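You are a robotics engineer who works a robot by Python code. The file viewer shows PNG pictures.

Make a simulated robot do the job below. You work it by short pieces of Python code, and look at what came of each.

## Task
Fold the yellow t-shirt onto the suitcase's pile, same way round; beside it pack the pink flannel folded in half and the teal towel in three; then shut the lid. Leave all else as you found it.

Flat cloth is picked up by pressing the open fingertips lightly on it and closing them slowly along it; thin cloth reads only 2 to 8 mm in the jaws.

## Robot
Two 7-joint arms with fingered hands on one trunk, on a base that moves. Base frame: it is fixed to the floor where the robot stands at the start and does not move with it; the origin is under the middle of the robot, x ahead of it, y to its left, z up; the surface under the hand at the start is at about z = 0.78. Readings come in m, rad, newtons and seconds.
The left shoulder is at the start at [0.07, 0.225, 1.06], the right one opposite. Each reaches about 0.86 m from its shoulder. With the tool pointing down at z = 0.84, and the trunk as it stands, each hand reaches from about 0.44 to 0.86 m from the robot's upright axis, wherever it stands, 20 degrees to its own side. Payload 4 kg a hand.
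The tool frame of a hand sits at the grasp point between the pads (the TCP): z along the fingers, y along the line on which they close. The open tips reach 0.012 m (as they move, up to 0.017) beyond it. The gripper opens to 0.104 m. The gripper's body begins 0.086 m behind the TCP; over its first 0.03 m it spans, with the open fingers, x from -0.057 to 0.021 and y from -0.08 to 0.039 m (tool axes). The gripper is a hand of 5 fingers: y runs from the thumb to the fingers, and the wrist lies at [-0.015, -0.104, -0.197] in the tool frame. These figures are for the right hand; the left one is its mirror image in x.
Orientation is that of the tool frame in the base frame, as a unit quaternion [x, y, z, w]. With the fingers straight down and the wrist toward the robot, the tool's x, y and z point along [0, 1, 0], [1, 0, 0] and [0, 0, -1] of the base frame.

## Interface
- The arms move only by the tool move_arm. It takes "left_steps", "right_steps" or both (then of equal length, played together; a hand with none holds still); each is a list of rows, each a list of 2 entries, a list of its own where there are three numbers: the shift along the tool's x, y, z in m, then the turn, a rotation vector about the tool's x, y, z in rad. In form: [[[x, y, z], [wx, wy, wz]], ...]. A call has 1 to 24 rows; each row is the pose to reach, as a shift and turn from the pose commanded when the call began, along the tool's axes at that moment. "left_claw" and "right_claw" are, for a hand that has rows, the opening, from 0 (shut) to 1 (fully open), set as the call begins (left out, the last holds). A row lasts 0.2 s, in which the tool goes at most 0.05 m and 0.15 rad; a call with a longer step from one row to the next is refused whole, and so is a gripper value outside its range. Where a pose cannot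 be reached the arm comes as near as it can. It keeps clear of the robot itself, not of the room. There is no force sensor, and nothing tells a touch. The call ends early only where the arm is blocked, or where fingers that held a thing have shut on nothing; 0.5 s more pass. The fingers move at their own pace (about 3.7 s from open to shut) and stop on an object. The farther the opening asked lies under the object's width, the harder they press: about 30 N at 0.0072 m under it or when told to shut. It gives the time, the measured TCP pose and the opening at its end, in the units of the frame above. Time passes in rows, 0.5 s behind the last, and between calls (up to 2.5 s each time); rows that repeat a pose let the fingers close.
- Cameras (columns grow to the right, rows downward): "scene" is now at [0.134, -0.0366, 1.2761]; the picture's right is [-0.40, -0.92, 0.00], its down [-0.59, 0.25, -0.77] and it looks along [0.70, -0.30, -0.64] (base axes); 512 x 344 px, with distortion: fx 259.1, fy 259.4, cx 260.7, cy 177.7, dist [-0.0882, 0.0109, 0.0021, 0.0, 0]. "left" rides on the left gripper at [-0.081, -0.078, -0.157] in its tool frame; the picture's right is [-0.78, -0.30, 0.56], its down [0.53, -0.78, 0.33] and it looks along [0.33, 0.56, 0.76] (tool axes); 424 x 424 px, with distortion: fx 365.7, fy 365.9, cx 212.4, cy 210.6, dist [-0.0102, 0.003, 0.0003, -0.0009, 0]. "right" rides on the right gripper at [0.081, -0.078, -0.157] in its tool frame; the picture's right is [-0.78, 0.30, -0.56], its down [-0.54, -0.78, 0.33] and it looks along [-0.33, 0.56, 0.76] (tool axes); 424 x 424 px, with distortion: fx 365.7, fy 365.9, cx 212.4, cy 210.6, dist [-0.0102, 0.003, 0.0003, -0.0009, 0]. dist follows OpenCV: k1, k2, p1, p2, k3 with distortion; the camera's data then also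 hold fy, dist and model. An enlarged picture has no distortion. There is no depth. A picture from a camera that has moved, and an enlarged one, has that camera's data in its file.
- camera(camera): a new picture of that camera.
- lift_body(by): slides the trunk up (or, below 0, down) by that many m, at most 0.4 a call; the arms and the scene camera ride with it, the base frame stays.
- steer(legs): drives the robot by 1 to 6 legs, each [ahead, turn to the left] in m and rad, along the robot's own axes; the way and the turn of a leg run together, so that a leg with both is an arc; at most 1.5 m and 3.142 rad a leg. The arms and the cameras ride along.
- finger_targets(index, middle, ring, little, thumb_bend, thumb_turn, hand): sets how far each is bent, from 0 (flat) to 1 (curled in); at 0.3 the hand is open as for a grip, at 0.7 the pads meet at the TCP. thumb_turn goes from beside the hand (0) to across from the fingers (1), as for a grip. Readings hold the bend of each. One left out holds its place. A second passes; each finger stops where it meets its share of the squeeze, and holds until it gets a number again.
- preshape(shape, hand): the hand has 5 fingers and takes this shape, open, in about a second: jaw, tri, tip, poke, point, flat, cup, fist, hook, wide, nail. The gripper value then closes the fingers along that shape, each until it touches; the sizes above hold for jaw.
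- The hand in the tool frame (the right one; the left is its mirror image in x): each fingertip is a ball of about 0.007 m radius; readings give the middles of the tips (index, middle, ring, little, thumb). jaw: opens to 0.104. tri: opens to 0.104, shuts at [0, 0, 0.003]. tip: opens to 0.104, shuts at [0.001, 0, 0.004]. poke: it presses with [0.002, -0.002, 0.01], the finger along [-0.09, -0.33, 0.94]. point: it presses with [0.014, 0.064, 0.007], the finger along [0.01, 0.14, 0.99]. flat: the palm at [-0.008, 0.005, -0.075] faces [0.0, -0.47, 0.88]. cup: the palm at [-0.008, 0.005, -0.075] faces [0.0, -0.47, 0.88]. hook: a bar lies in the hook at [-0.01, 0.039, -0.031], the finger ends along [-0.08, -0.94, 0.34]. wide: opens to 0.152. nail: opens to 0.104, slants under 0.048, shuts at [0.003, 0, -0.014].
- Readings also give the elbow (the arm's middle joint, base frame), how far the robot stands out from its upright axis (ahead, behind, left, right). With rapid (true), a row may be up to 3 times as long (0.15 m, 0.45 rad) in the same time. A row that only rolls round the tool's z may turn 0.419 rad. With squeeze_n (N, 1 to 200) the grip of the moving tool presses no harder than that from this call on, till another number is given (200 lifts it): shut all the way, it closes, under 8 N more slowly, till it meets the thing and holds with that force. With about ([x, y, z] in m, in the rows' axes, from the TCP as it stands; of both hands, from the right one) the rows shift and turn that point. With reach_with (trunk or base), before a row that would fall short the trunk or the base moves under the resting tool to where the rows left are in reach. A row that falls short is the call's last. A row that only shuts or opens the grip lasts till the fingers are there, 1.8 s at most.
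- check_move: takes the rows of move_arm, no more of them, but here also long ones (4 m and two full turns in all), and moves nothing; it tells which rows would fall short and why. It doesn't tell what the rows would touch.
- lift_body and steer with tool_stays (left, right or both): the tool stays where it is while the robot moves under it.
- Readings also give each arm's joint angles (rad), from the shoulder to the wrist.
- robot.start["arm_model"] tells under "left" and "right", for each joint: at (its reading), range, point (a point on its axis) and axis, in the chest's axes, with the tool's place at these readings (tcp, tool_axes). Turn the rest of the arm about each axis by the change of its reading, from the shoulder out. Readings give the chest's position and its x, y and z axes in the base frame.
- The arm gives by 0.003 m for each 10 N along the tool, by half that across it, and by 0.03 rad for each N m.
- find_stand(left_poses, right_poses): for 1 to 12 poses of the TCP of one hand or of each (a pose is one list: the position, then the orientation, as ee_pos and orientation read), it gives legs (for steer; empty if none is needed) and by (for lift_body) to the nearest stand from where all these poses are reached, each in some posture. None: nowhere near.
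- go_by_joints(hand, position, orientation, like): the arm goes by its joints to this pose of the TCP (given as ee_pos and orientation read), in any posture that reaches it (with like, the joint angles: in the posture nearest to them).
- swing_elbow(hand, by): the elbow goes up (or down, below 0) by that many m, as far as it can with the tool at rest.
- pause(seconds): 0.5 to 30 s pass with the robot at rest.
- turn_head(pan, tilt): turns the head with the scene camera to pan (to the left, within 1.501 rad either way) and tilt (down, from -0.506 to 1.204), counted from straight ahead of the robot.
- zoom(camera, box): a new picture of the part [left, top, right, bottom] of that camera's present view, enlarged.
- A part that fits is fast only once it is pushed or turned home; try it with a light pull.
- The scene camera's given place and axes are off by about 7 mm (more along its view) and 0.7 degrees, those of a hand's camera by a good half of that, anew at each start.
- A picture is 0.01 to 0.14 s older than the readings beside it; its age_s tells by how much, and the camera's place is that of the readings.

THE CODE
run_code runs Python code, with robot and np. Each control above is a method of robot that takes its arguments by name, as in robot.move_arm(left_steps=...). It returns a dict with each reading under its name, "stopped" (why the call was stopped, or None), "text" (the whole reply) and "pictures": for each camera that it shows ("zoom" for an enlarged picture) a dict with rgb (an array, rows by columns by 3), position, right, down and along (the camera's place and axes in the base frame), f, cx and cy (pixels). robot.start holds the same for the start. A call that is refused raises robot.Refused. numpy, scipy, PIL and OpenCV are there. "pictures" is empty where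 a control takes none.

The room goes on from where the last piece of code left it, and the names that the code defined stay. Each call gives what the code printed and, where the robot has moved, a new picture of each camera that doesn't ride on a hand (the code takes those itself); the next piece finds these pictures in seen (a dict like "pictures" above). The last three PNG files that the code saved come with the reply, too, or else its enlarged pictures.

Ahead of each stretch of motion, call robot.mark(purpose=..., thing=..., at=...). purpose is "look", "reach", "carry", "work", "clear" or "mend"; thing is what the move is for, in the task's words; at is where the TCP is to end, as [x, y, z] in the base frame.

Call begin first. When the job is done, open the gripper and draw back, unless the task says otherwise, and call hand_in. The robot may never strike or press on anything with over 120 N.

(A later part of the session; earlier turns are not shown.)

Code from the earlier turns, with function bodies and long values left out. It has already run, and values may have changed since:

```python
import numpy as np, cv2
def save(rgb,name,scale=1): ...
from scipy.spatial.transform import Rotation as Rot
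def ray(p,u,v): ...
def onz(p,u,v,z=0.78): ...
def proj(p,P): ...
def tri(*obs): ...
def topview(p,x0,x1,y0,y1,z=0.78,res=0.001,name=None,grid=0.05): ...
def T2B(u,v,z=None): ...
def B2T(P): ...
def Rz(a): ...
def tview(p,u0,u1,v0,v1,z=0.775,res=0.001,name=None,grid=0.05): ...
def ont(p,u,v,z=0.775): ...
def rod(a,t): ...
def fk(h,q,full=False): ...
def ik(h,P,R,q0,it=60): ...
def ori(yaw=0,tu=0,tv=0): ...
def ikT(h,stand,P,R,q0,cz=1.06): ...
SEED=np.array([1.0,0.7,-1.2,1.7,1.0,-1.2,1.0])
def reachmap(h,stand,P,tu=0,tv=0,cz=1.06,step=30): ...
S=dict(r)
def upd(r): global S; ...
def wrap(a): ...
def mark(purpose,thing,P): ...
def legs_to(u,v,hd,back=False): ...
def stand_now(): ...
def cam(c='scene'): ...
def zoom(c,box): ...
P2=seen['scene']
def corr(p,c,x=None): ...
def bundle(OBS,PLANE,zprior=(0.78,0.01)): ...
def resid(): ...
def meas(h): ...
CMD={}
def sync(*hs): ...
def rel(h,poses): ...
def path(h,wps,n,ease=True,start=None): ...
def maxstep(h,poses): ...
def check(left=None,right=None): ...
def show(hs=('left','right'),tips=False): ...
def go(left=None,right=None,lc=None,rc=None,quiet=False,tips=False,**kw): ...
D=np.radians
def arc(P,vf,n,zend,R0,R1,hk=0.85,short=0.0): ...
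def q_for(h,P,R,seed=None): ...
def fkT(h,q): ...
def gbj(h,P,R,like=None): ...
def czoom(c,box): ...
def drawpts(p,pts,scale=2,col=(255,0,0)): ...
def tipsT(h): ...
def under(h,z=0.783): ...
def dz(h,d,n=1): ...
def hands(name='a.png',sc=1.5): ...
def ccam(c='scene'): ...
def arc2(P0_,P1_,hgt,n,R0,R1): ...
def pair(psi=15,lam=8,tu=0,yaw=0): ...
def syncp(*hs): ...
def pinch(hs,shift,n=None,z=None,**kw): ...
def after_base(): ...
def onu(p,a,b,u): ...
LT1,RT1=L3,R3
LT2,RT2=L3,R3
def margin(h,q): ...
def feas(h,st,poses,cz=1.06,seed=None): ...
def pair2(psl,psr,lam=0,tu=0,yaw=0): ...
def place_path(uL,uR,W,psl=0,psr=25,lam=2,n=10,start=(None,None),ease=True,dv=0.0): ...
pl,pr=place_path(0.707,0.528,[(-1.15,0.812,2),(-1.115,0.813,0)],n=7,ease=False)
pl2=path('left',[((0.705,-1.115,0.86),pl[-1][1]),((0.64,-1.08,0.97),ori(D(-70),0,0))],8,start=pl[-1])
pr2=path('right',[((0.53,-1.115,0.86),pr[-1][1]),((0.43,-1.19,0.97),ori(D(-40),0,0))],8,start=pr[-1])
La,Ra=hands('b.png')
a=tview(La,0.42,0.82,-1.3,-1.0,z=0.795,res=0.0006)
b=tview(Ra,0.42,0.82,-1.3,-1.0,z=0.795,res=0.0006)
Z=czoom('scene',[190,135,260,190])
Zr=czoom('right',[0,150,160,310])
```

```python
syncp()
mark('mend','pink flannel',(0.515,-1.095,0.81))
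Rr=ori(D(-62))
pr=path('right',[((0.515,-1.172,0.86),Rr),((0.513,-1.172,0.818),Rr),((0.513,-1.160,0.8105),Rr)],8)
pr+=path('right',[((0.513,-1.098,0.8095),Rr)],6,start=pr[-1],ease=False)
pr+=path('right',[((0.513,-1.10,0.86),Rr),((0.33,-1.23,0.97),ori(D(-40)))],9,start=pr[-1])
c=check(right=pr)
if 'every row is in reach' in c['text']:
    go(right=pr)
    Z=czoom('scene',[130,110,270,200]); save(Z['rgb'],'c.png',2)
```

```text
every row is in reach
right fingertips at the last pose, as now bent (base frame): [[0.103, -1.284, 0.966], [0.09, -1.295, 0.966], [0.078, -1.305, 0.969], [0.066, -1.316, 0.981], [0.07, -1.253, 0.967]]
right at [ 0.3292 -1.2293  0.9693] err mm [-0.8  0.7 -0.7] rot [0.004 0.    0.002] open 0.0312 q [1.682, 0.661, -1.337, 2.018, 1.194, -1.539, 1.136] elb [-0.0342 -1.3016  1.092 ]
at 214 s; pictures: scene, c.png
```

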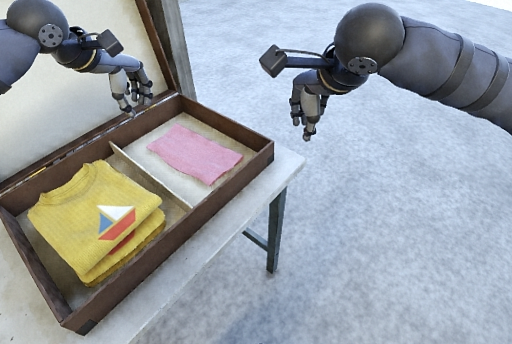

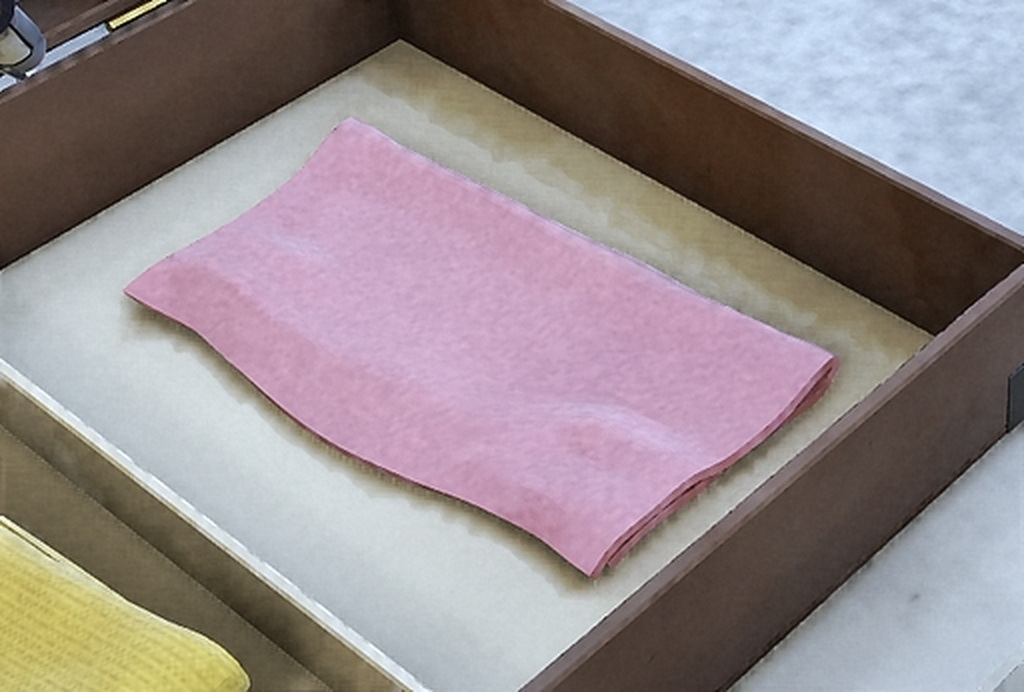

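```python
def crop(p,box,s): 
    return cv2.resize(p['rgb'][box[1]:box[3],box[0]:box[2]],None,fx=s,fy=s,interpolation=cv2.INTER_CUBIC)
save(np.hstack([crop(LT1,(120,0,300,180),3.5),crop(RT1,(70,0,270,180),3.5)]),'a.png')
save(np.hstack([crop(LT2,(60,0,260,170),3.5),crop(RT2,(180,0,350,170),3.5)]),'b.png')
Zl=czoom('left',[200,100,424,330]); save(Zl['rgb'],'c.png',1.5)
```

```text
at 214 s; pictures: a.png, b.png, c.png
```

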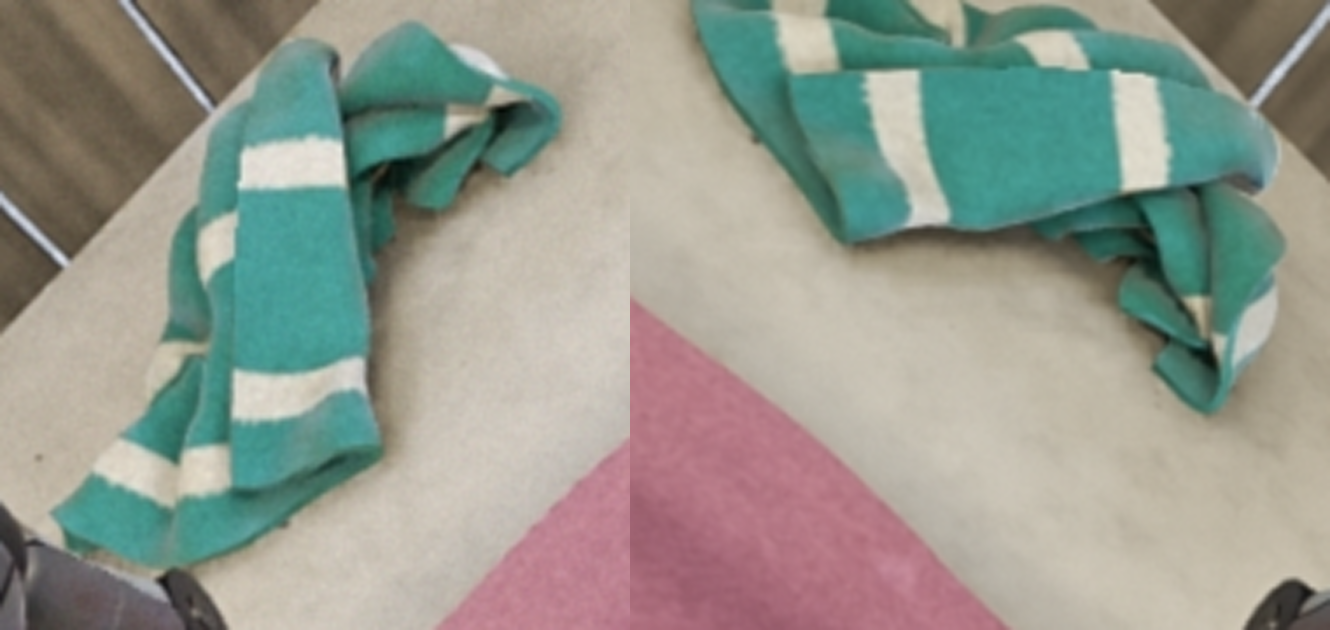

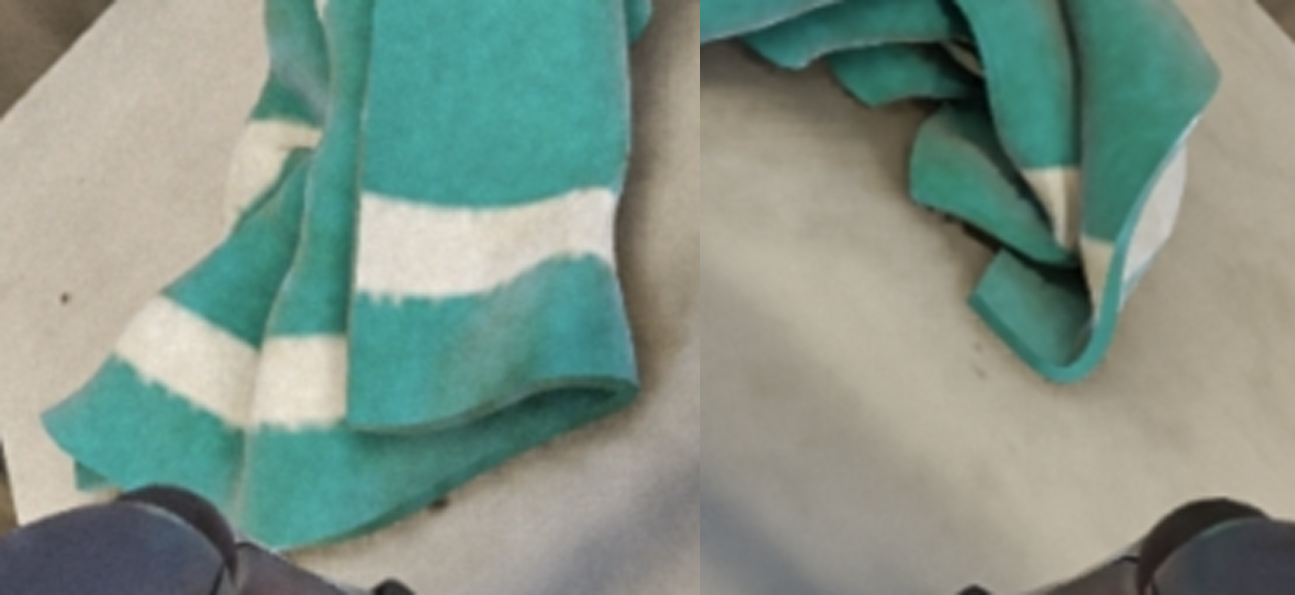

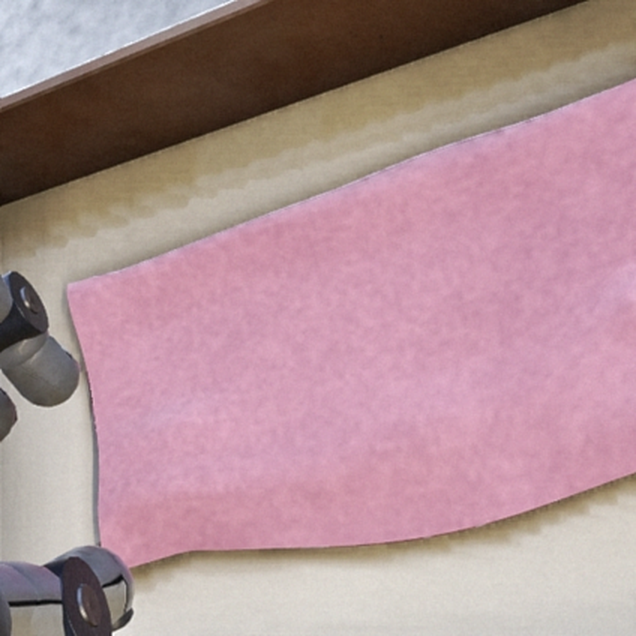

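```python
print('left leg foot',ont(corr(P2,'scene'),100,333,0.0))
mark('reach','teal towel',(0.80,0.28,0.85))
lg=legs_to(0.105,0.16,0,back=True); print(lg)
r=upd(robot.steer(legs=lg)); sync(); print(stand_now(),CMD['left'][0],CMD['right'][0])
Z=czoom('scene',[150,70,310,190]); save(Z['rgb'],'b.png',2)
L3,R3=hands()
```

```text
left leg foot [0.4296 0.3615 0.    ]
[[0, -0.7148678656136109], [-0.938545950427676, 0], [0, 1.604995301016678]]
(0.08988010979724526, 0.16863266546797848, 0.032972157876592606) [0.673  0.4388 0.9698] [0.6051 0.1008 0.9693]
at 225 s; pictures: scene, b.png, a.png
```

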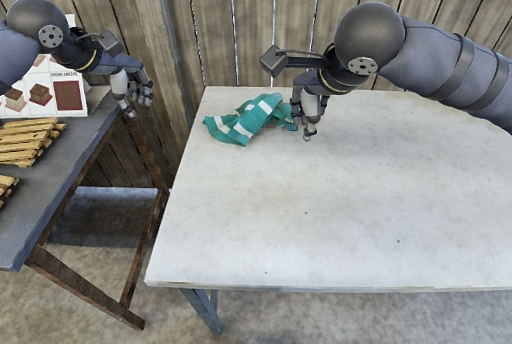

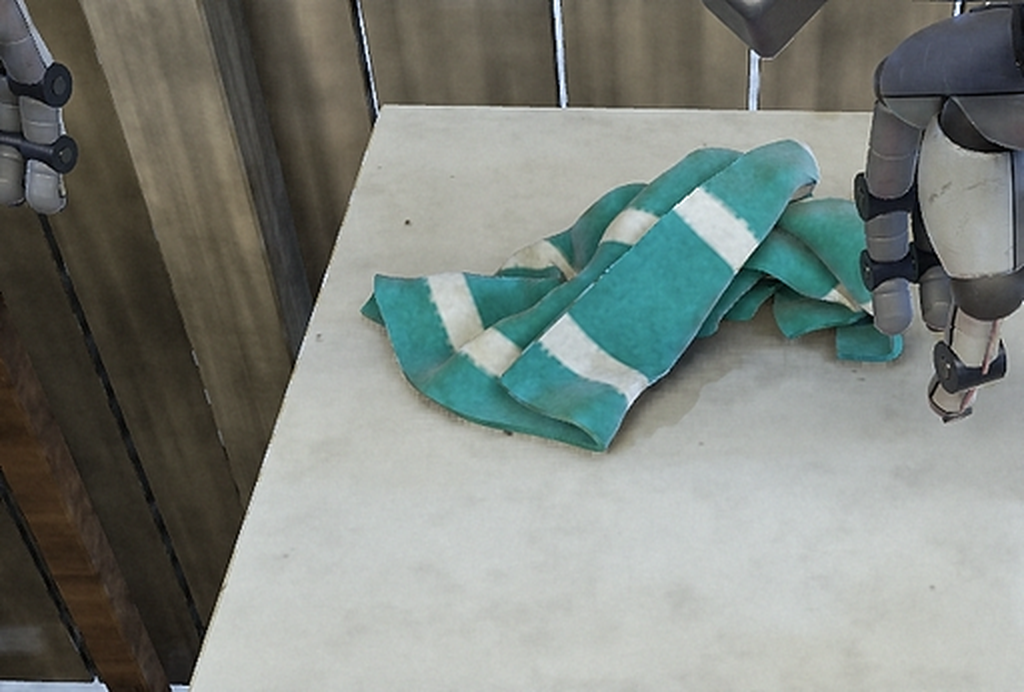

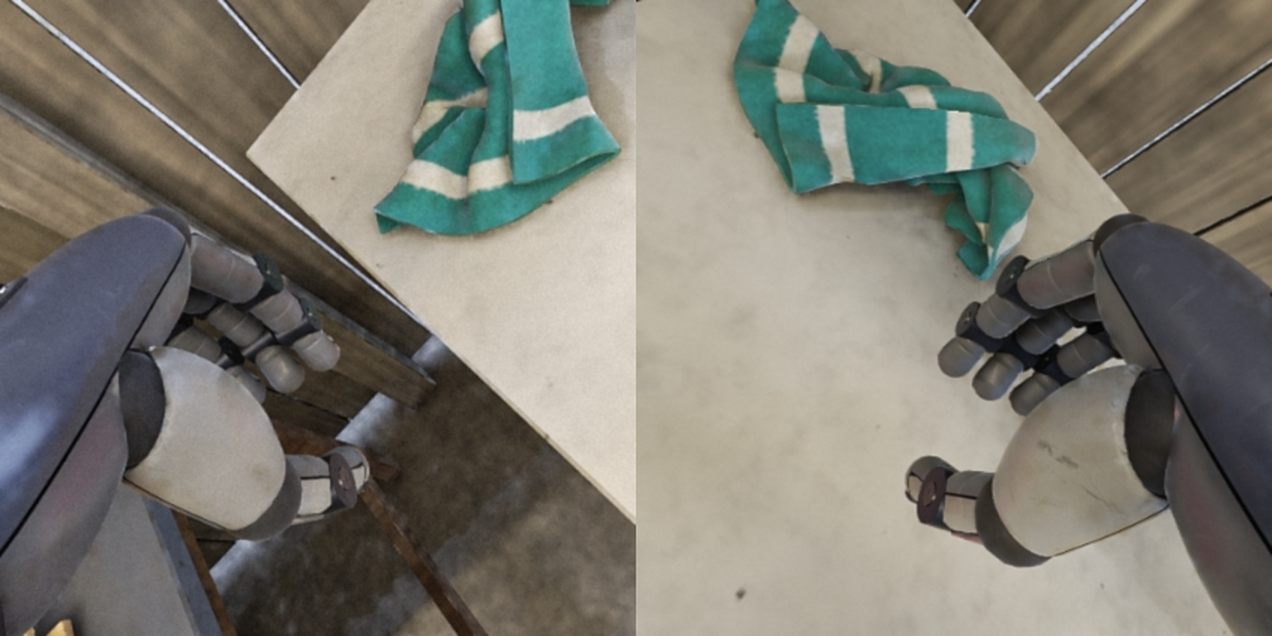

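```python
ZT0=Z
Zl=czoom('left',[230,30,424,200]); Zr=czoom('right',[50,0,200,150])
save(Zl['rgb'],'a.png',2); save(Zr['rgb'],'b.png',1.6)
for n,o in dict(A=[(Z,499/2,381/2),(L3,514/1.5,183/1.5),(R3,141/1.5,105/1.5)],foldR=[(Z,605/2,448/2),(L3,620/1.5,150/1.5),(R3,160/1.5,193/1.5)],
   Bfold=[(Z,375/2,276/2),(L3,374/1.5,209/1.5)],Bunder=[(Z,361/2,312/2),(L3,382/1.5,234/1.5)],mid=[(Z,415/2,388/2),(L3,470/1.5,235/1.5)],top=[(Z,672/2,209/2),(R3,311/1.5,111/1.5)]).items():
    X,e=tri(*o); print(n,B2T(X),np.round(e,4))
```

```text
A [0.7978 0.2829 0.7931] [0.0005 0.0005 0.0004]
foldR [0.7606 0.227  0.7821] [0.0006 0.0004 0.0002]
Bfold [0.8739 0.3576 0.8027] [0.0004 0.0004]
Bunder [0.8673 0.3676 0.7833] [0.0001 0.0001]
mid [0.8016 0.3281 0.7849] [0.0003 0.0003]
top [0.8764 0.1956 0.8437] [0.0007 0.0007]
at 225 s; pictures: a.png, b.png
```

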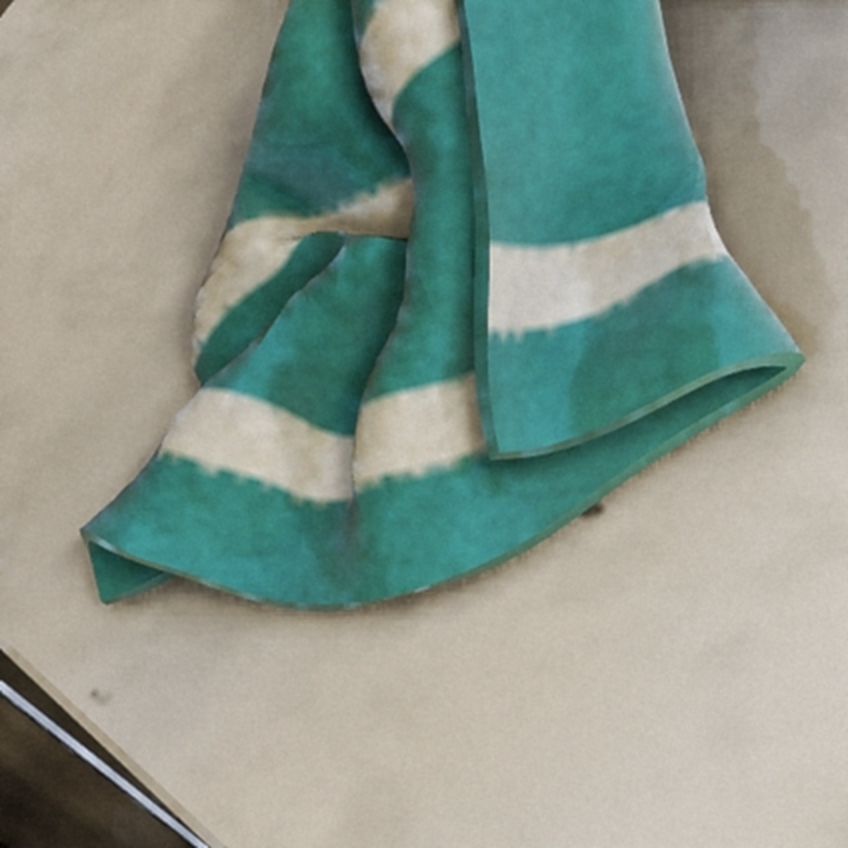

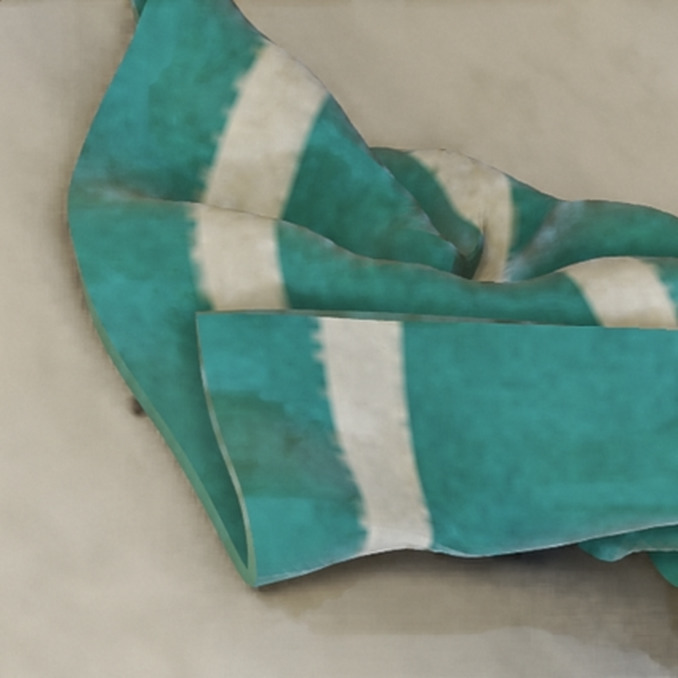

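```python
def lean(R,deg,az):
    """lean the tips by deg toward azimuth az (deg, table frame)"""
    ax=np.array([np.sin(D(az)),-np.cos(D(az)),0]); return Rot.from_rotvec(ax*D(deg)).as_matrix()@R
def trace(h,st,P,yaw,ln,az,cz=1.06):
    q=SEED.copy()
    for t in np.linspace(0,1,9):
        q,e,er=ikT(h,st,P,lean(ori(st[2]+(D(yaw)-st[2])*t),ln*t,az),q,cz)
    return ('ok m%.2f q4 %.2f'%(margin(h,q),q[3])) if e<0.002 and er<0.02 else 'no %.3f'%e
s0=stand_now()
print(lean(ori(),20,0)[:,2])
for du,hd in [(0,2),(0.035,2),(0,15),(0.035,15),(0,25),(0.035,25)]:
    st=(s0[0]+du,s0[1],D(hd))
    print(du,hd,'A',[trace('right',st,(0.80,0.262,0.803),y,l,-33) for y,l in [(140,15),(140,25),(125,15),(125,25),(110,20)]],'B',[trace('left',st,(0.86,0.345,0.795),y,l,-40) for y,l in [(-60,10),(-60,20),(-45,10)]])
```

```text
[ 0.342   0.     -0.9397]
0 2 A ['no 0.083', 'no 0.071', 'no 0.065', 'no 0.047', 'no 0.037'] B ['no 0.013', 'ok m0.32 q4 0.35', 'ok m0.49 q4 0.53']
0.035 2 A ['no 0.055', 'no 0.046', 'no 0.036', 'no 0.021', 'ok m0.07 q4 0.12'] B ['ok m0.62 q4 0.66', 'ok m0.78 q4 0.82', 'ok m0.84 q4 0.90']
0 15 A ['no 0.040', 'no 0.019', 'no 0.020', 'ok m0.30 q4 0.34', 'ok m0.55 q4 0.61'] B ['no 0.067', 'no 0.053', 'no 0.046']
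0.035 15 A ['no 0.010', 'ok m0.42 q4 0.48', 'ok m0.51 q4 0.55', 'ok m0.58 q4 0.79', 'ok m0.68 q4 0.93'] B ['no 0.031', 'no 0.015', 'no 0.004']
0 25 A ['ok m0.09 q4 0.12', 'ok m0.44 q4 0.61', 'ok m0.51 q4 0.64', 'ok m0.59 q4 0.86', 'ok m0.71 q4 0.99'] B ['no 0.111', 'no 0.099', 'no 0.099']
0.035 25 A ['ok m0.39 q4 0.73', 'ok m0.46 q4 0.92', 'ok m0.55 q4 0.95', 'ok m0.61 q4 1.10', 'ok m0.74 q4 1.20'] B ['no 0.076', 'no 0.056', 'no 0.051']
at 225 s; pictures: none, as the robot has not moved
```

```python
mark('reach','teal towel',(0.785,0.262,0.80))
r=upd(robot.steer(legs=[[0.035,0.26]])); sync(); print(stand_now(),CMD['left'][0],CMD['right'][0])
RA=lean(ori(D(143)),28,-35)
pr=path('right',[((0.70,0.255,0.93),lean(ori(D(85)),10,-35)),((0.768,0.273,0.845),RA)],19)
pl=path('left',[((0.62,0.56,0.98),ori(D(-25)))],19)
print(maxstep('right',pr)); c=check(pl+[pl[-1]],pr+[(np.array([0.80,0.252,0.80]),RA)])
```

```text
(0.1248554923318243, 0.17425161702141465, 0.29204674174260603) [0.6196 0.5847 0.9701] [0.64   0.2409 0.9693]
(np.float64(0.012681766920698206), np.float64(0.13271176446365895))
every row is in reach
left fingertips at the last pose, as now bent (base frame): [[0.731, 0.411, 0.976], [0.741, 0.425, 0.976], [0.752, 0.438, 0.98], [0.762, 0.449, 0.992], [0.699, 0.442, 0.977]]
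right fingertips at the last pose, as now bent (base frame): [[0.818, 0.101, 0.786], [0.831, 0.113, 0.786], [0.841, 0.126, 0.789], [0.848, 0.141, 0.8], [0.848, 0.076, 0.808]]
at 227 s; pictures: scene
```

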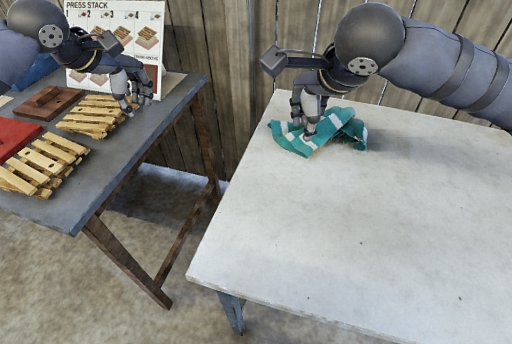

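```python
go(right=pr,rc=0.036,tips=True)
R3=ccam('right'); L3=ccam('left')
save(drawpts(R3,[(0.7978,0.2829,0.7931),(0.7606,0.227,0.7821),(0.8016,0.3281,0.7849)],2),'a.png')
Z=czoom('scene',[250,90,370,180]); save(Z['rgb'],'b.png',2)
```

```text
right at [0.7677 0.2738 0.8447] err mm [-0.3  0.8 -0.3] rot [0.001 0.001 0.002] open 0.036 q [1.548, 0.166, -1.463, 0.841, 1.642, -1.613, -1.531] elb [0.5813 0.04   1.05  ]
   tips [[0.0055, 0.0257, 0.0033], [-0.0105, 0.025, 0.0041], [-0.0262, 0.0261, -0.0001], [-0.0006, -0.0261, 0.0032]] z [0.8227 0.8226 0.826  0.8361 0.8471]
at 231 s; pictures: scene, a.png, b.png
```

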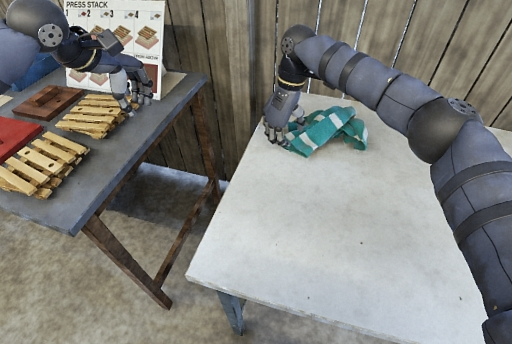

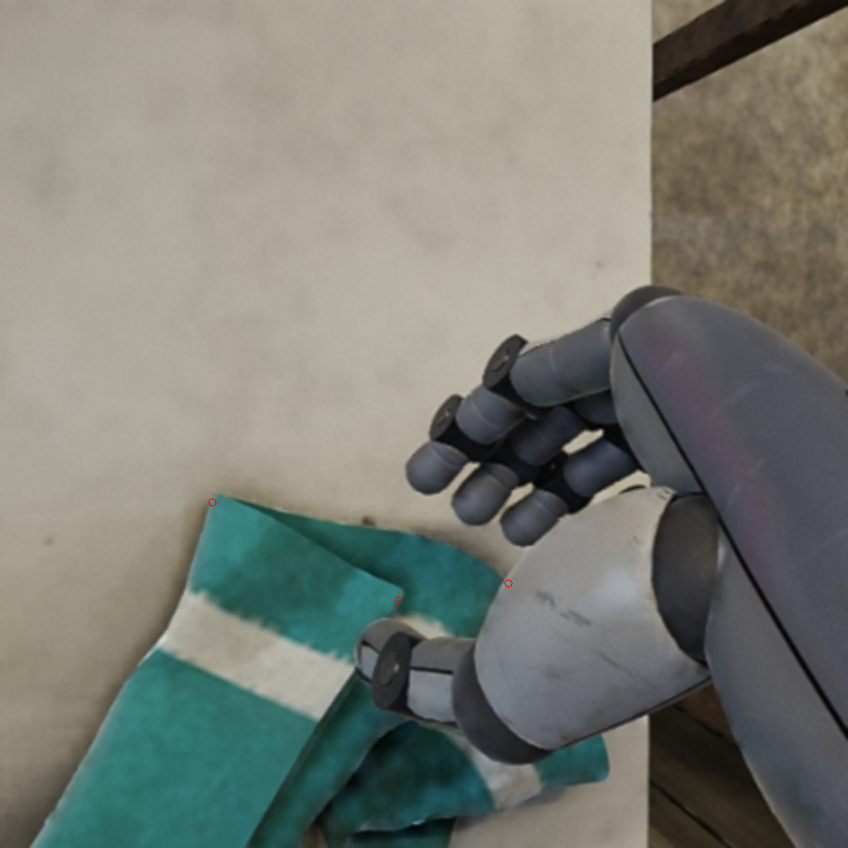

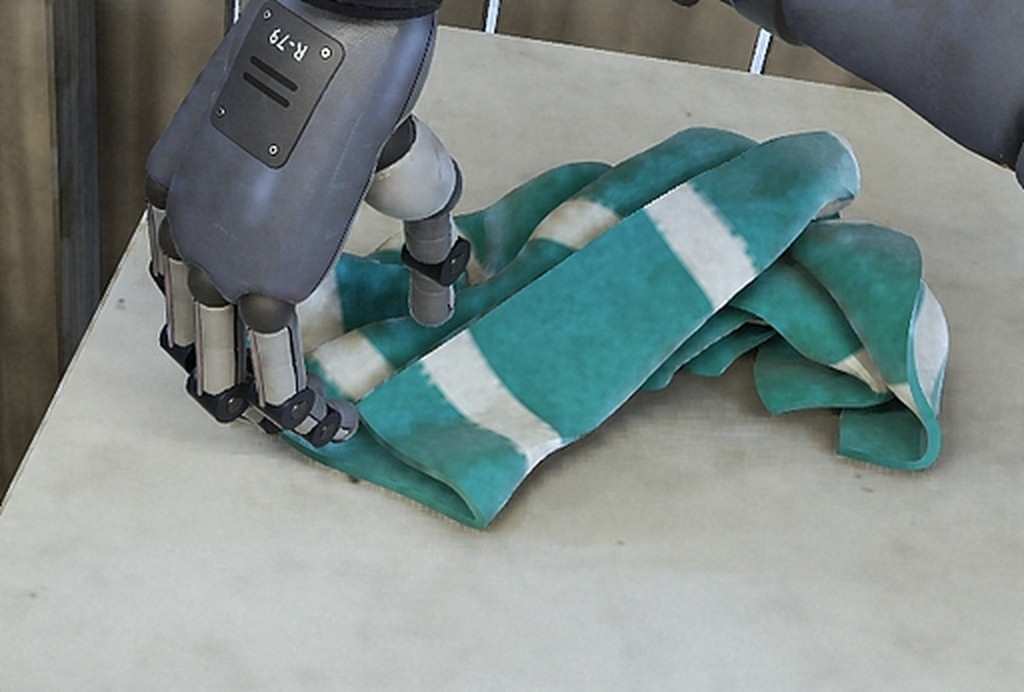

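```python
def curve3d(p1,pts1,p2,poly2,zr=(0.775,0.9)):
    poly=np.array(poly2,float); dense=np.vstack([np.linspace(a,b,60) for a,b in zip(poly,poly[1:])]); out=[]
    for a,b in pts1:
        zs=np.linspace(zr[0],zr[1],500); X=np.array([onz(p1,a,b,z_) for z_ in zs]); uv=proj(p2,X)
        d=np.linalg.norm(uv[:,None]-dense[None],axis=2).min(1); k=d.argmin(); out.append(np.r_[B2T(X[k]),d[k]])
    return np.array(out)
print(curve3d(Z,np.array([(358,405),(372,426),(390,444),(420,467),(455,487),(472,503)])/2,R3,np.array([(402,597),(350,567),(300,533),(260,510),(218,497)])/2))
print('stripe near',curve3d(Z,np.array([(420,362),(445,400),(480,428),(525,460)])/2,R3,np.array([(355,662),(300,640),(240,618),(190,592)])/2))
print('stripe far',curve3d(Z,np.array([(468,330),(490,372),(520,408),(562,440)])/2,R3,np.array([(317,720),(270,698),(210,672),(160,650)])/2))
print('lower edge',[ont(R3,a/2,b/2,0.784) for a,b in [(290,515),(370,528),(430,537),(480,560)]])
print(tipsT('right'))
```

```text
[[0.7953 0.2823 0.7955 0.0576]
 [0.791  0.2757 0.7905 0.1713]
 [0.7853 0.2677 0.7885 0.1086]
 [0.7741 0.2547 0.7903 0.1238]
 [0.7628 0.2406 0.7943 0.1968]
 [0.7601 0.2336 0.7908 0.0995]]
stripe near [[0.809  0.2632 0.8093 0.3449]
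 [0.8056 0.2518 0.7965 0.1374]
 [0.7984 0.2371 0.7925 0.2018]
 [0.7854 0.2187 0.7928 0.1235]]
stripe far [[0.819  0.2485 0.8196 0.1284]
 [0.8174 0.2379 0.8036 0.1022]
 [0.812  0.2246 0.7938 0.1487]
 [0.8015 0.2072 0.7913 2.1435]]
lower edge [array([0.7672, 0.2505, 0.784 ]), array([0.7748, 0.2771, 0.784 ]), array([0.7807, 0.2986, 0.784 ]), array([0.7916, 0.3174, 0.784 ])]
[[0.7475 0.2823 0.8297]
 [0.7579 0.2945 0.8296]
 [0.7649 0.3088 0.833 ]
 [0.769  0.3257 0.8431]
 [0.7876 0.2595 0.8541]]
at 231 s; pictures: none, as the robot has not moved
```

```python
s0=stand_now(); qn=np.array(S['right_joint angles'])
for dh in (0,8,14):
    st=(s0[0],s0[1],s0[2]+D(dh))
    print(dh,[(y,l,trace('right',st,(0.792,0.247,0.797),y,l,-35)) for y,l in [(140,3),(140,12),(130,3),(130,10),(120,3)]])
for y,l in [(135,3),(135,8),(130,3),(125,3)]:
    R_=lean(ori(D(y)),l,y-180); c=robot.check_move(right_steps=rel('right',[(np.array([0.78,0.26,0.82]),R_),(np.array([0.795,0.243,0.797]),R_)])); print(y,l,c['text'].split('\n')[0][:200])
```

```text
0 [(140, 3, 'no 0.014'), (140, 12, 'ok m0.33 q4 0.36'), (130, 3, 'ok m0.14 q4 0.17'), (130, 10, 'ok m0.43 q4 0.57'), (120, 3, 'ok m0.47 q4 0.58')]
8 [(140, 3, 'ok m0.29 q4 0.57'), (140, 12, 'ok m0.38 q4 0.80'), (130, 3, 'ok m0.40 q4 0.75'), (130, 10, 'ok m0.47 q4 0.89'), (120, 3, 'ok m0.52 q4 0.90')]
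14 [(140, 3, 'ok m0.32 q4 0.81'), (140, 12, 'ok m0.39 q4 0.98'), (130, 3, 'ok m0.43 q4 0.94'), (130, 10, 'ok m0.49 q4 1.06'), (120, 3, 'ok m0.55 q4 1.06')]
135 3 right hand would fall short: row 2 (row 2: joint 4 at its end (1 is at the shoulder); short by 0.033 m and 0.0 rad; no clear posture reaches the last pose from here; it does with the base 0.1 m ahead 
135 8 every row is in reach
130 3 right hand would fall short: row 2 (row 2: the arm is stretched; short by 0.01 m and 0.0 rad; the last pose is in reach with the trunk moved by -0.05 m; with reach_with the robot looks for a place fro
125 3 every row is in reach
at 231 s; pictures: scene
```

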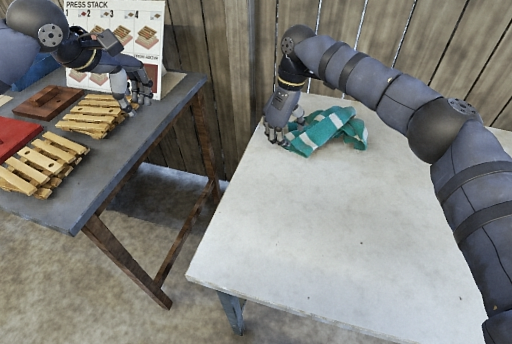

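```python
r=upd(robot.preshape(shape='tri',hand='right'))
RA=ori(D(122))
a=np.array([0.781,0.250,0.798])
pr=path('right',[((0.778,0.255,0.835),lean(ori(D(126)),6,-50)),(a+[0,0,0.02],RA)],12)
c=check(right=pr+[(a,RA),(a+[0.009,-0.014,0],RA)])
if 'every row is in reach' in c['text']:
    go(right=pr,rc=0.036,tips=True); print(S['right_fingertips'],tipsT('right'))
    R3=ccam('right'); save(drawpts(R3,under('right',0.79),2),'a.png')
```

```text
every row is in reach
right fingertips at the last pose, as now bent (base frame): [[0.794, 0.128, 0.794], [0.809, 0.136, 0.794], [0.847, 0.081, 0.851], [0.858, 0.083, 0.855], [0.842, 0.023, 0.796]]
right at [0.7808 0.2503 0.8176] err mm [-0.2  0.3 -0.4] rot [-0.002  0.006 -0.001] open 0.0358 q [1.408, 0.251, -1.223, 0.59, 1.874, -1.58, -1.513] elb [0.5831 0.0108 1.01  ]
   tips [[0.0074, 0.024, 0.0038], [-0.0096, 0.0256, 0.0026], [-0.0241, -0.0072, -0.0557], [-0.001, -0.0264, 0.0031]] z [0.8069 0.808  0.8661 0.873  0.8075]
[[0.0074, 0.024, 0.0038], [-0.0096, 0.0256, 0.0026], [-0.0241, -0.0072, -0.0557], [-0.0366, -0.0083, -0.0626], [-0.001, -0.0264, 0.0031]] [[0.7618 0.2667 0.8139]
 [0.7754 0.277  0.815 ]
 [0.8054 0.257  0.8731]
 [0.8166 0.2627 0.88  ]
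 [0.7956 0.2284 0.8145]]
at 235 s; pictures: scene, a.png
```

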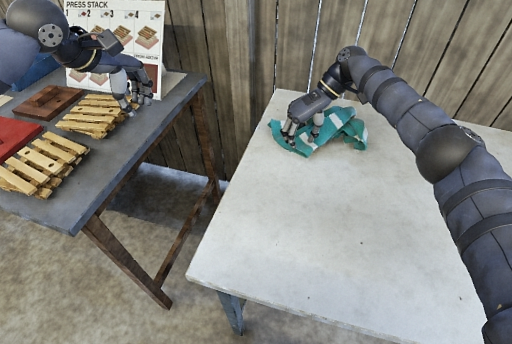

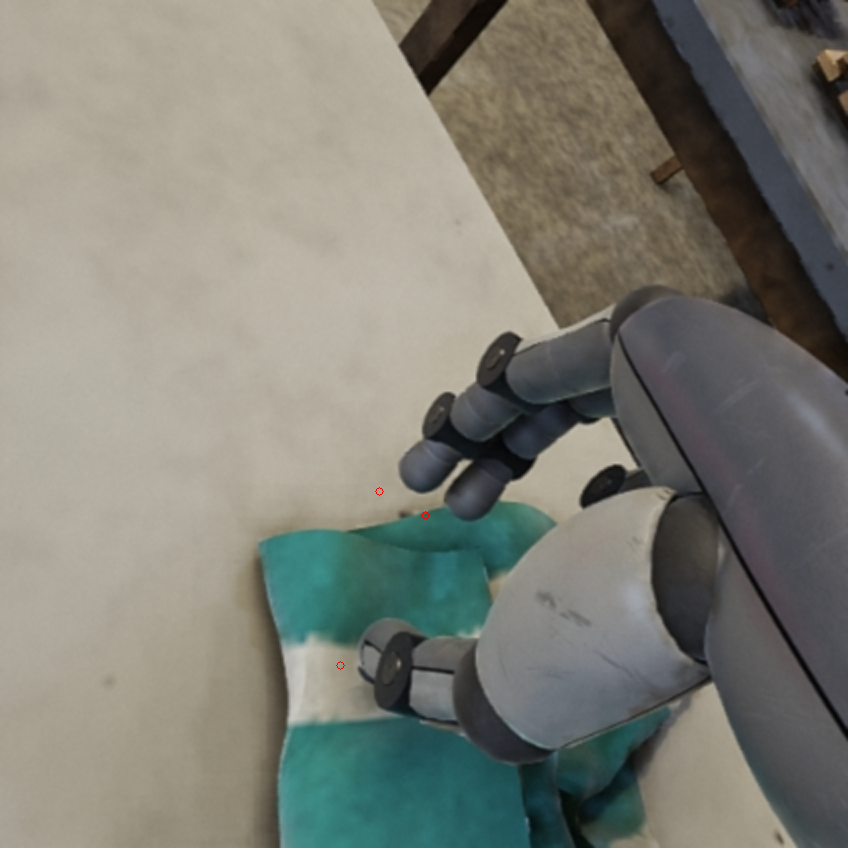

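```python
syncp('right')
a=np.array([0.787,0.2545,0.7975])
go(right=path('right',[(a+[0,0,0.012],RA),(a,RA)],3),tips=True)
Ra=ccam('right')
mark('work','teal towel',a)
pinch(('right',),-0.015)
Rb=ccam('right'); save(np.hstack([Ra['rgb'],Rb['rgb']]),'a.png',1.6)
Z=czoom('scene',[255,105,345,175]); save(Z['rgb'],'b.png',1.6)
```

```text
right at [0.7874 0.2557 0.7981] err mm [0.4 1.2 0.6] rot [-0.003  0.003 -0.001] open 0.0374 q [1.403, 0.175, -1.222, 0.435, 1.857, -1.578, -1.602] elb [0.5792 0.0355 1.008 ]
   tips [[0.0074, 0.024, 0.0038], [-0.0096, 0.0256, 0.0026], [-0.0241, -0.0072, -0.0557], [0.0004, -0.0274, 0.0029]] z [0.7873 0.7884 0.8467 0.8536 0.7882]
right at [0.7947 0.2424 0.7988] err mm [-0.2  0.6  1.3] rot [-0.001  0.004 -0.001] open 0.0 q [1.415, 0.164, -1.215, 0.363, 1.852, -1.604, -1.656] elb [0.5786 0.0384 1.012 ]
   tips [[0.0105, 0.0025, 0.0045], [-0.008, 0.0046, 0.0065], [-0.0241, -0.0072, -0.0557], [-0.0003, -0.013, 0.0037]] z [0.7873 0.7853 0.8474 0.8542 0.7881]
at 239 s; pictures: scene, a.png, b.png
```

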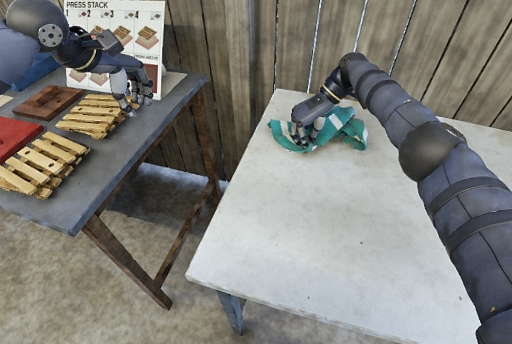

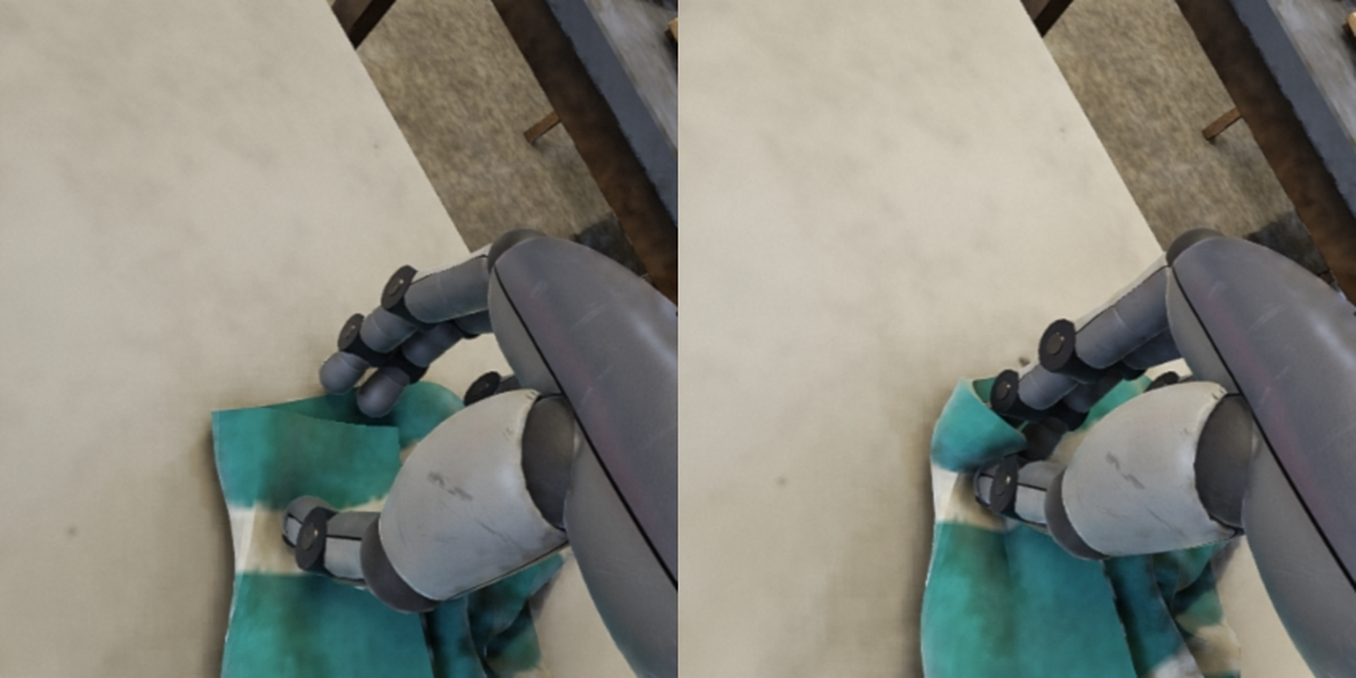

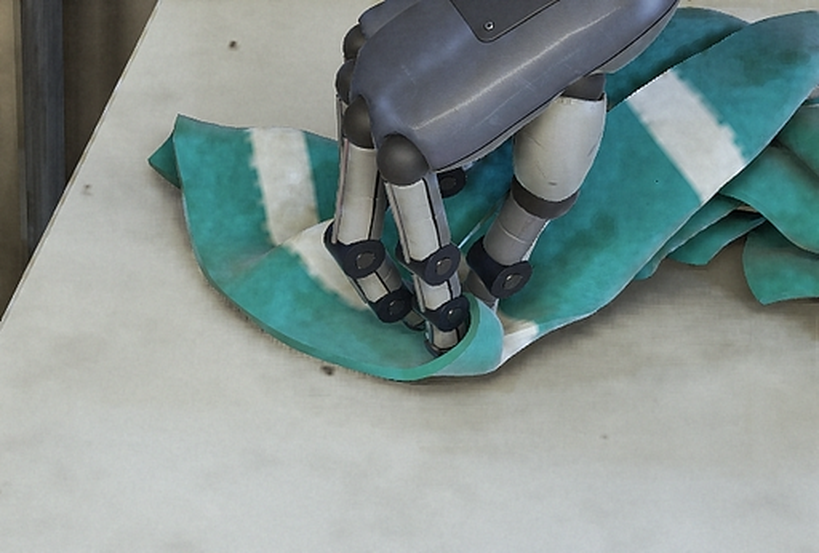

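```python
pr=path('right',[((0.792,0.24,0.825),RA),((0.765,0.20,0.86),ori(D(75)))],8)
go(right=pr,tips=True)
R3=ccam('right'); save(R3['rgb'],'a.png',1.6)
Z=czoom('scene',[245,85,385,185]); save(Z['rgb'],'b.png',2)
```

```text
right at [0.7651 0.2003 0.8599] err mm [ 0.1  0.3 -0.1] rot [ 0.     0.004 -0.   ] open 0.0 q [1.403, 0.735, -1.306, 1.429, 1.66, -1.1, -0.387] elb [ 0.5611 -0.1455  1.019 ]
   tips [[0.0099, 0.0006, 0.0045], [-0.0089, 0.0041, 0.0049], [-0.0248, -0.0043, -0.0654], [-0.0017, -0.0112, 0.0041]] z [0.8484 0.848  0.9182 0.9236 0.8488]
at 244 s; pictures: scene, a.png, b.png
```

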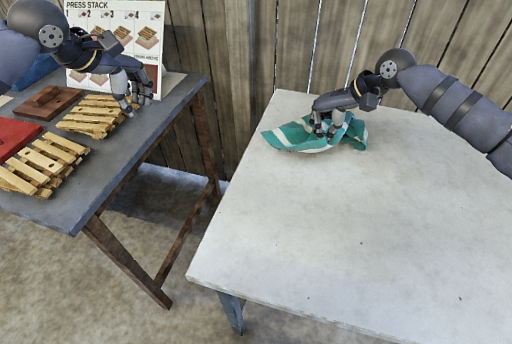

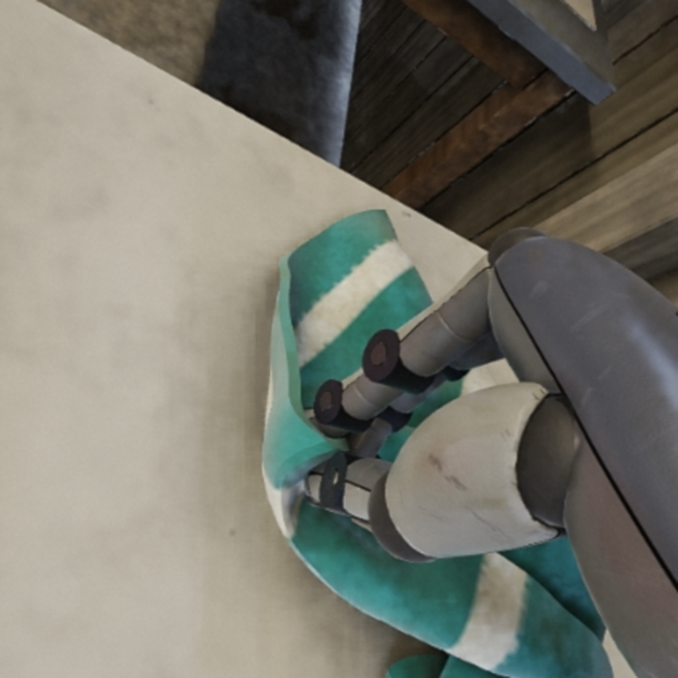

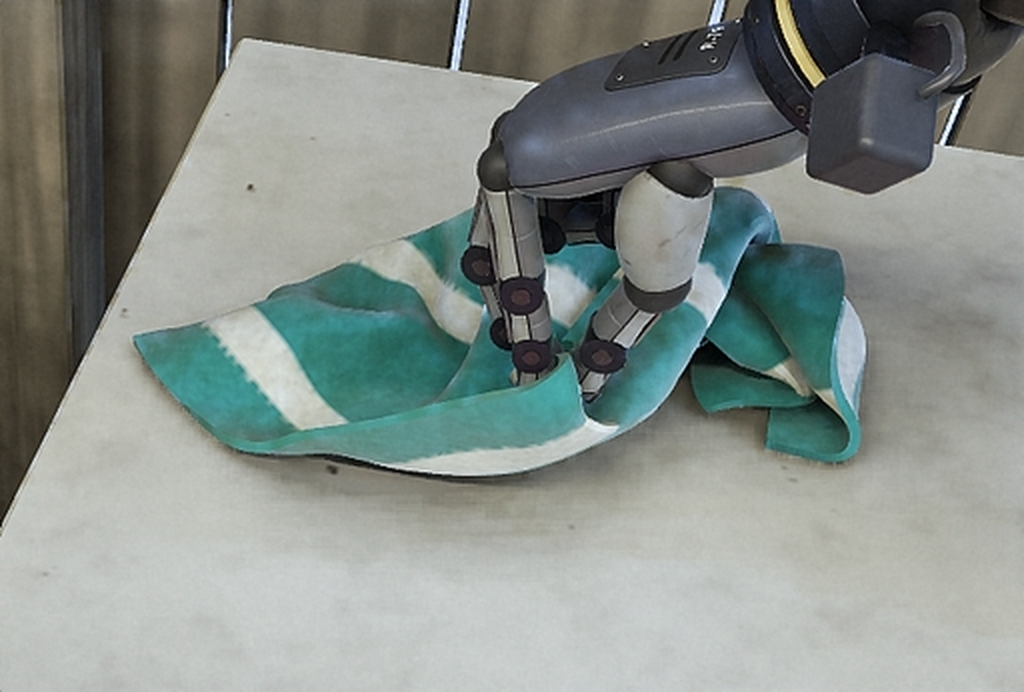

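```python
mark('work','teal towel',(0.625,0.115,0.835))
pr=path('right',[((0.70,0.15,0.86),ori(D(35))),((0.625,0.115,0.835),ori(D(5)))],12)
pl=path('left',[((0.70,0.45,0.90),ori(D(-35)))],12)
c=check(pl,pr)
go(pl,pr,lc=0.038)
L3,R3=hands()
Z=czoom('scene',[235,85,405,215]); save(Z['rgb'],'b.png',2)
```

```text
every row is in reach
left fingertips at the last pose, as now bent (base frame): [[0.785, 0.285, 0.896], [0.797, 0.297, 0.896], [0.81, 0.308, 0.9], [0.822, 0.318, 0.912], [0.758, 0.322, 0.897]]
right fingertips at the last pose, as now bent (base frame): [[0.638, 0.001, 0.831], [0.64, -0.018, 0.83], [0.629, -0.033, 0.901], [0.627, -0.044, 0.906], [0.625, -0.009, 0.831]]
left at [0.7    0.45   0.8997] err mm [-0.   0.  -0.3] rot [-0.001 -0.006 -0.003] open 0.035 q [1.489, 0.606, -1.318, 1.433, 1.538, -1.119, -0.105] elb [0.3478 0.6563 1.038 ]
right at [0.6252 0.1159 0.835 ] err mm [0.2 0.9 0. ] rot [ 0.003  0.    -0.002] open 0.0 q [1.354, 0.99, -1.422, 2.332, 0.817, -1.595, 1.513] elb [ 0.5184 -0.2182  1.017 ]
at 247 s; pictures: scene, a.png, b.png
```

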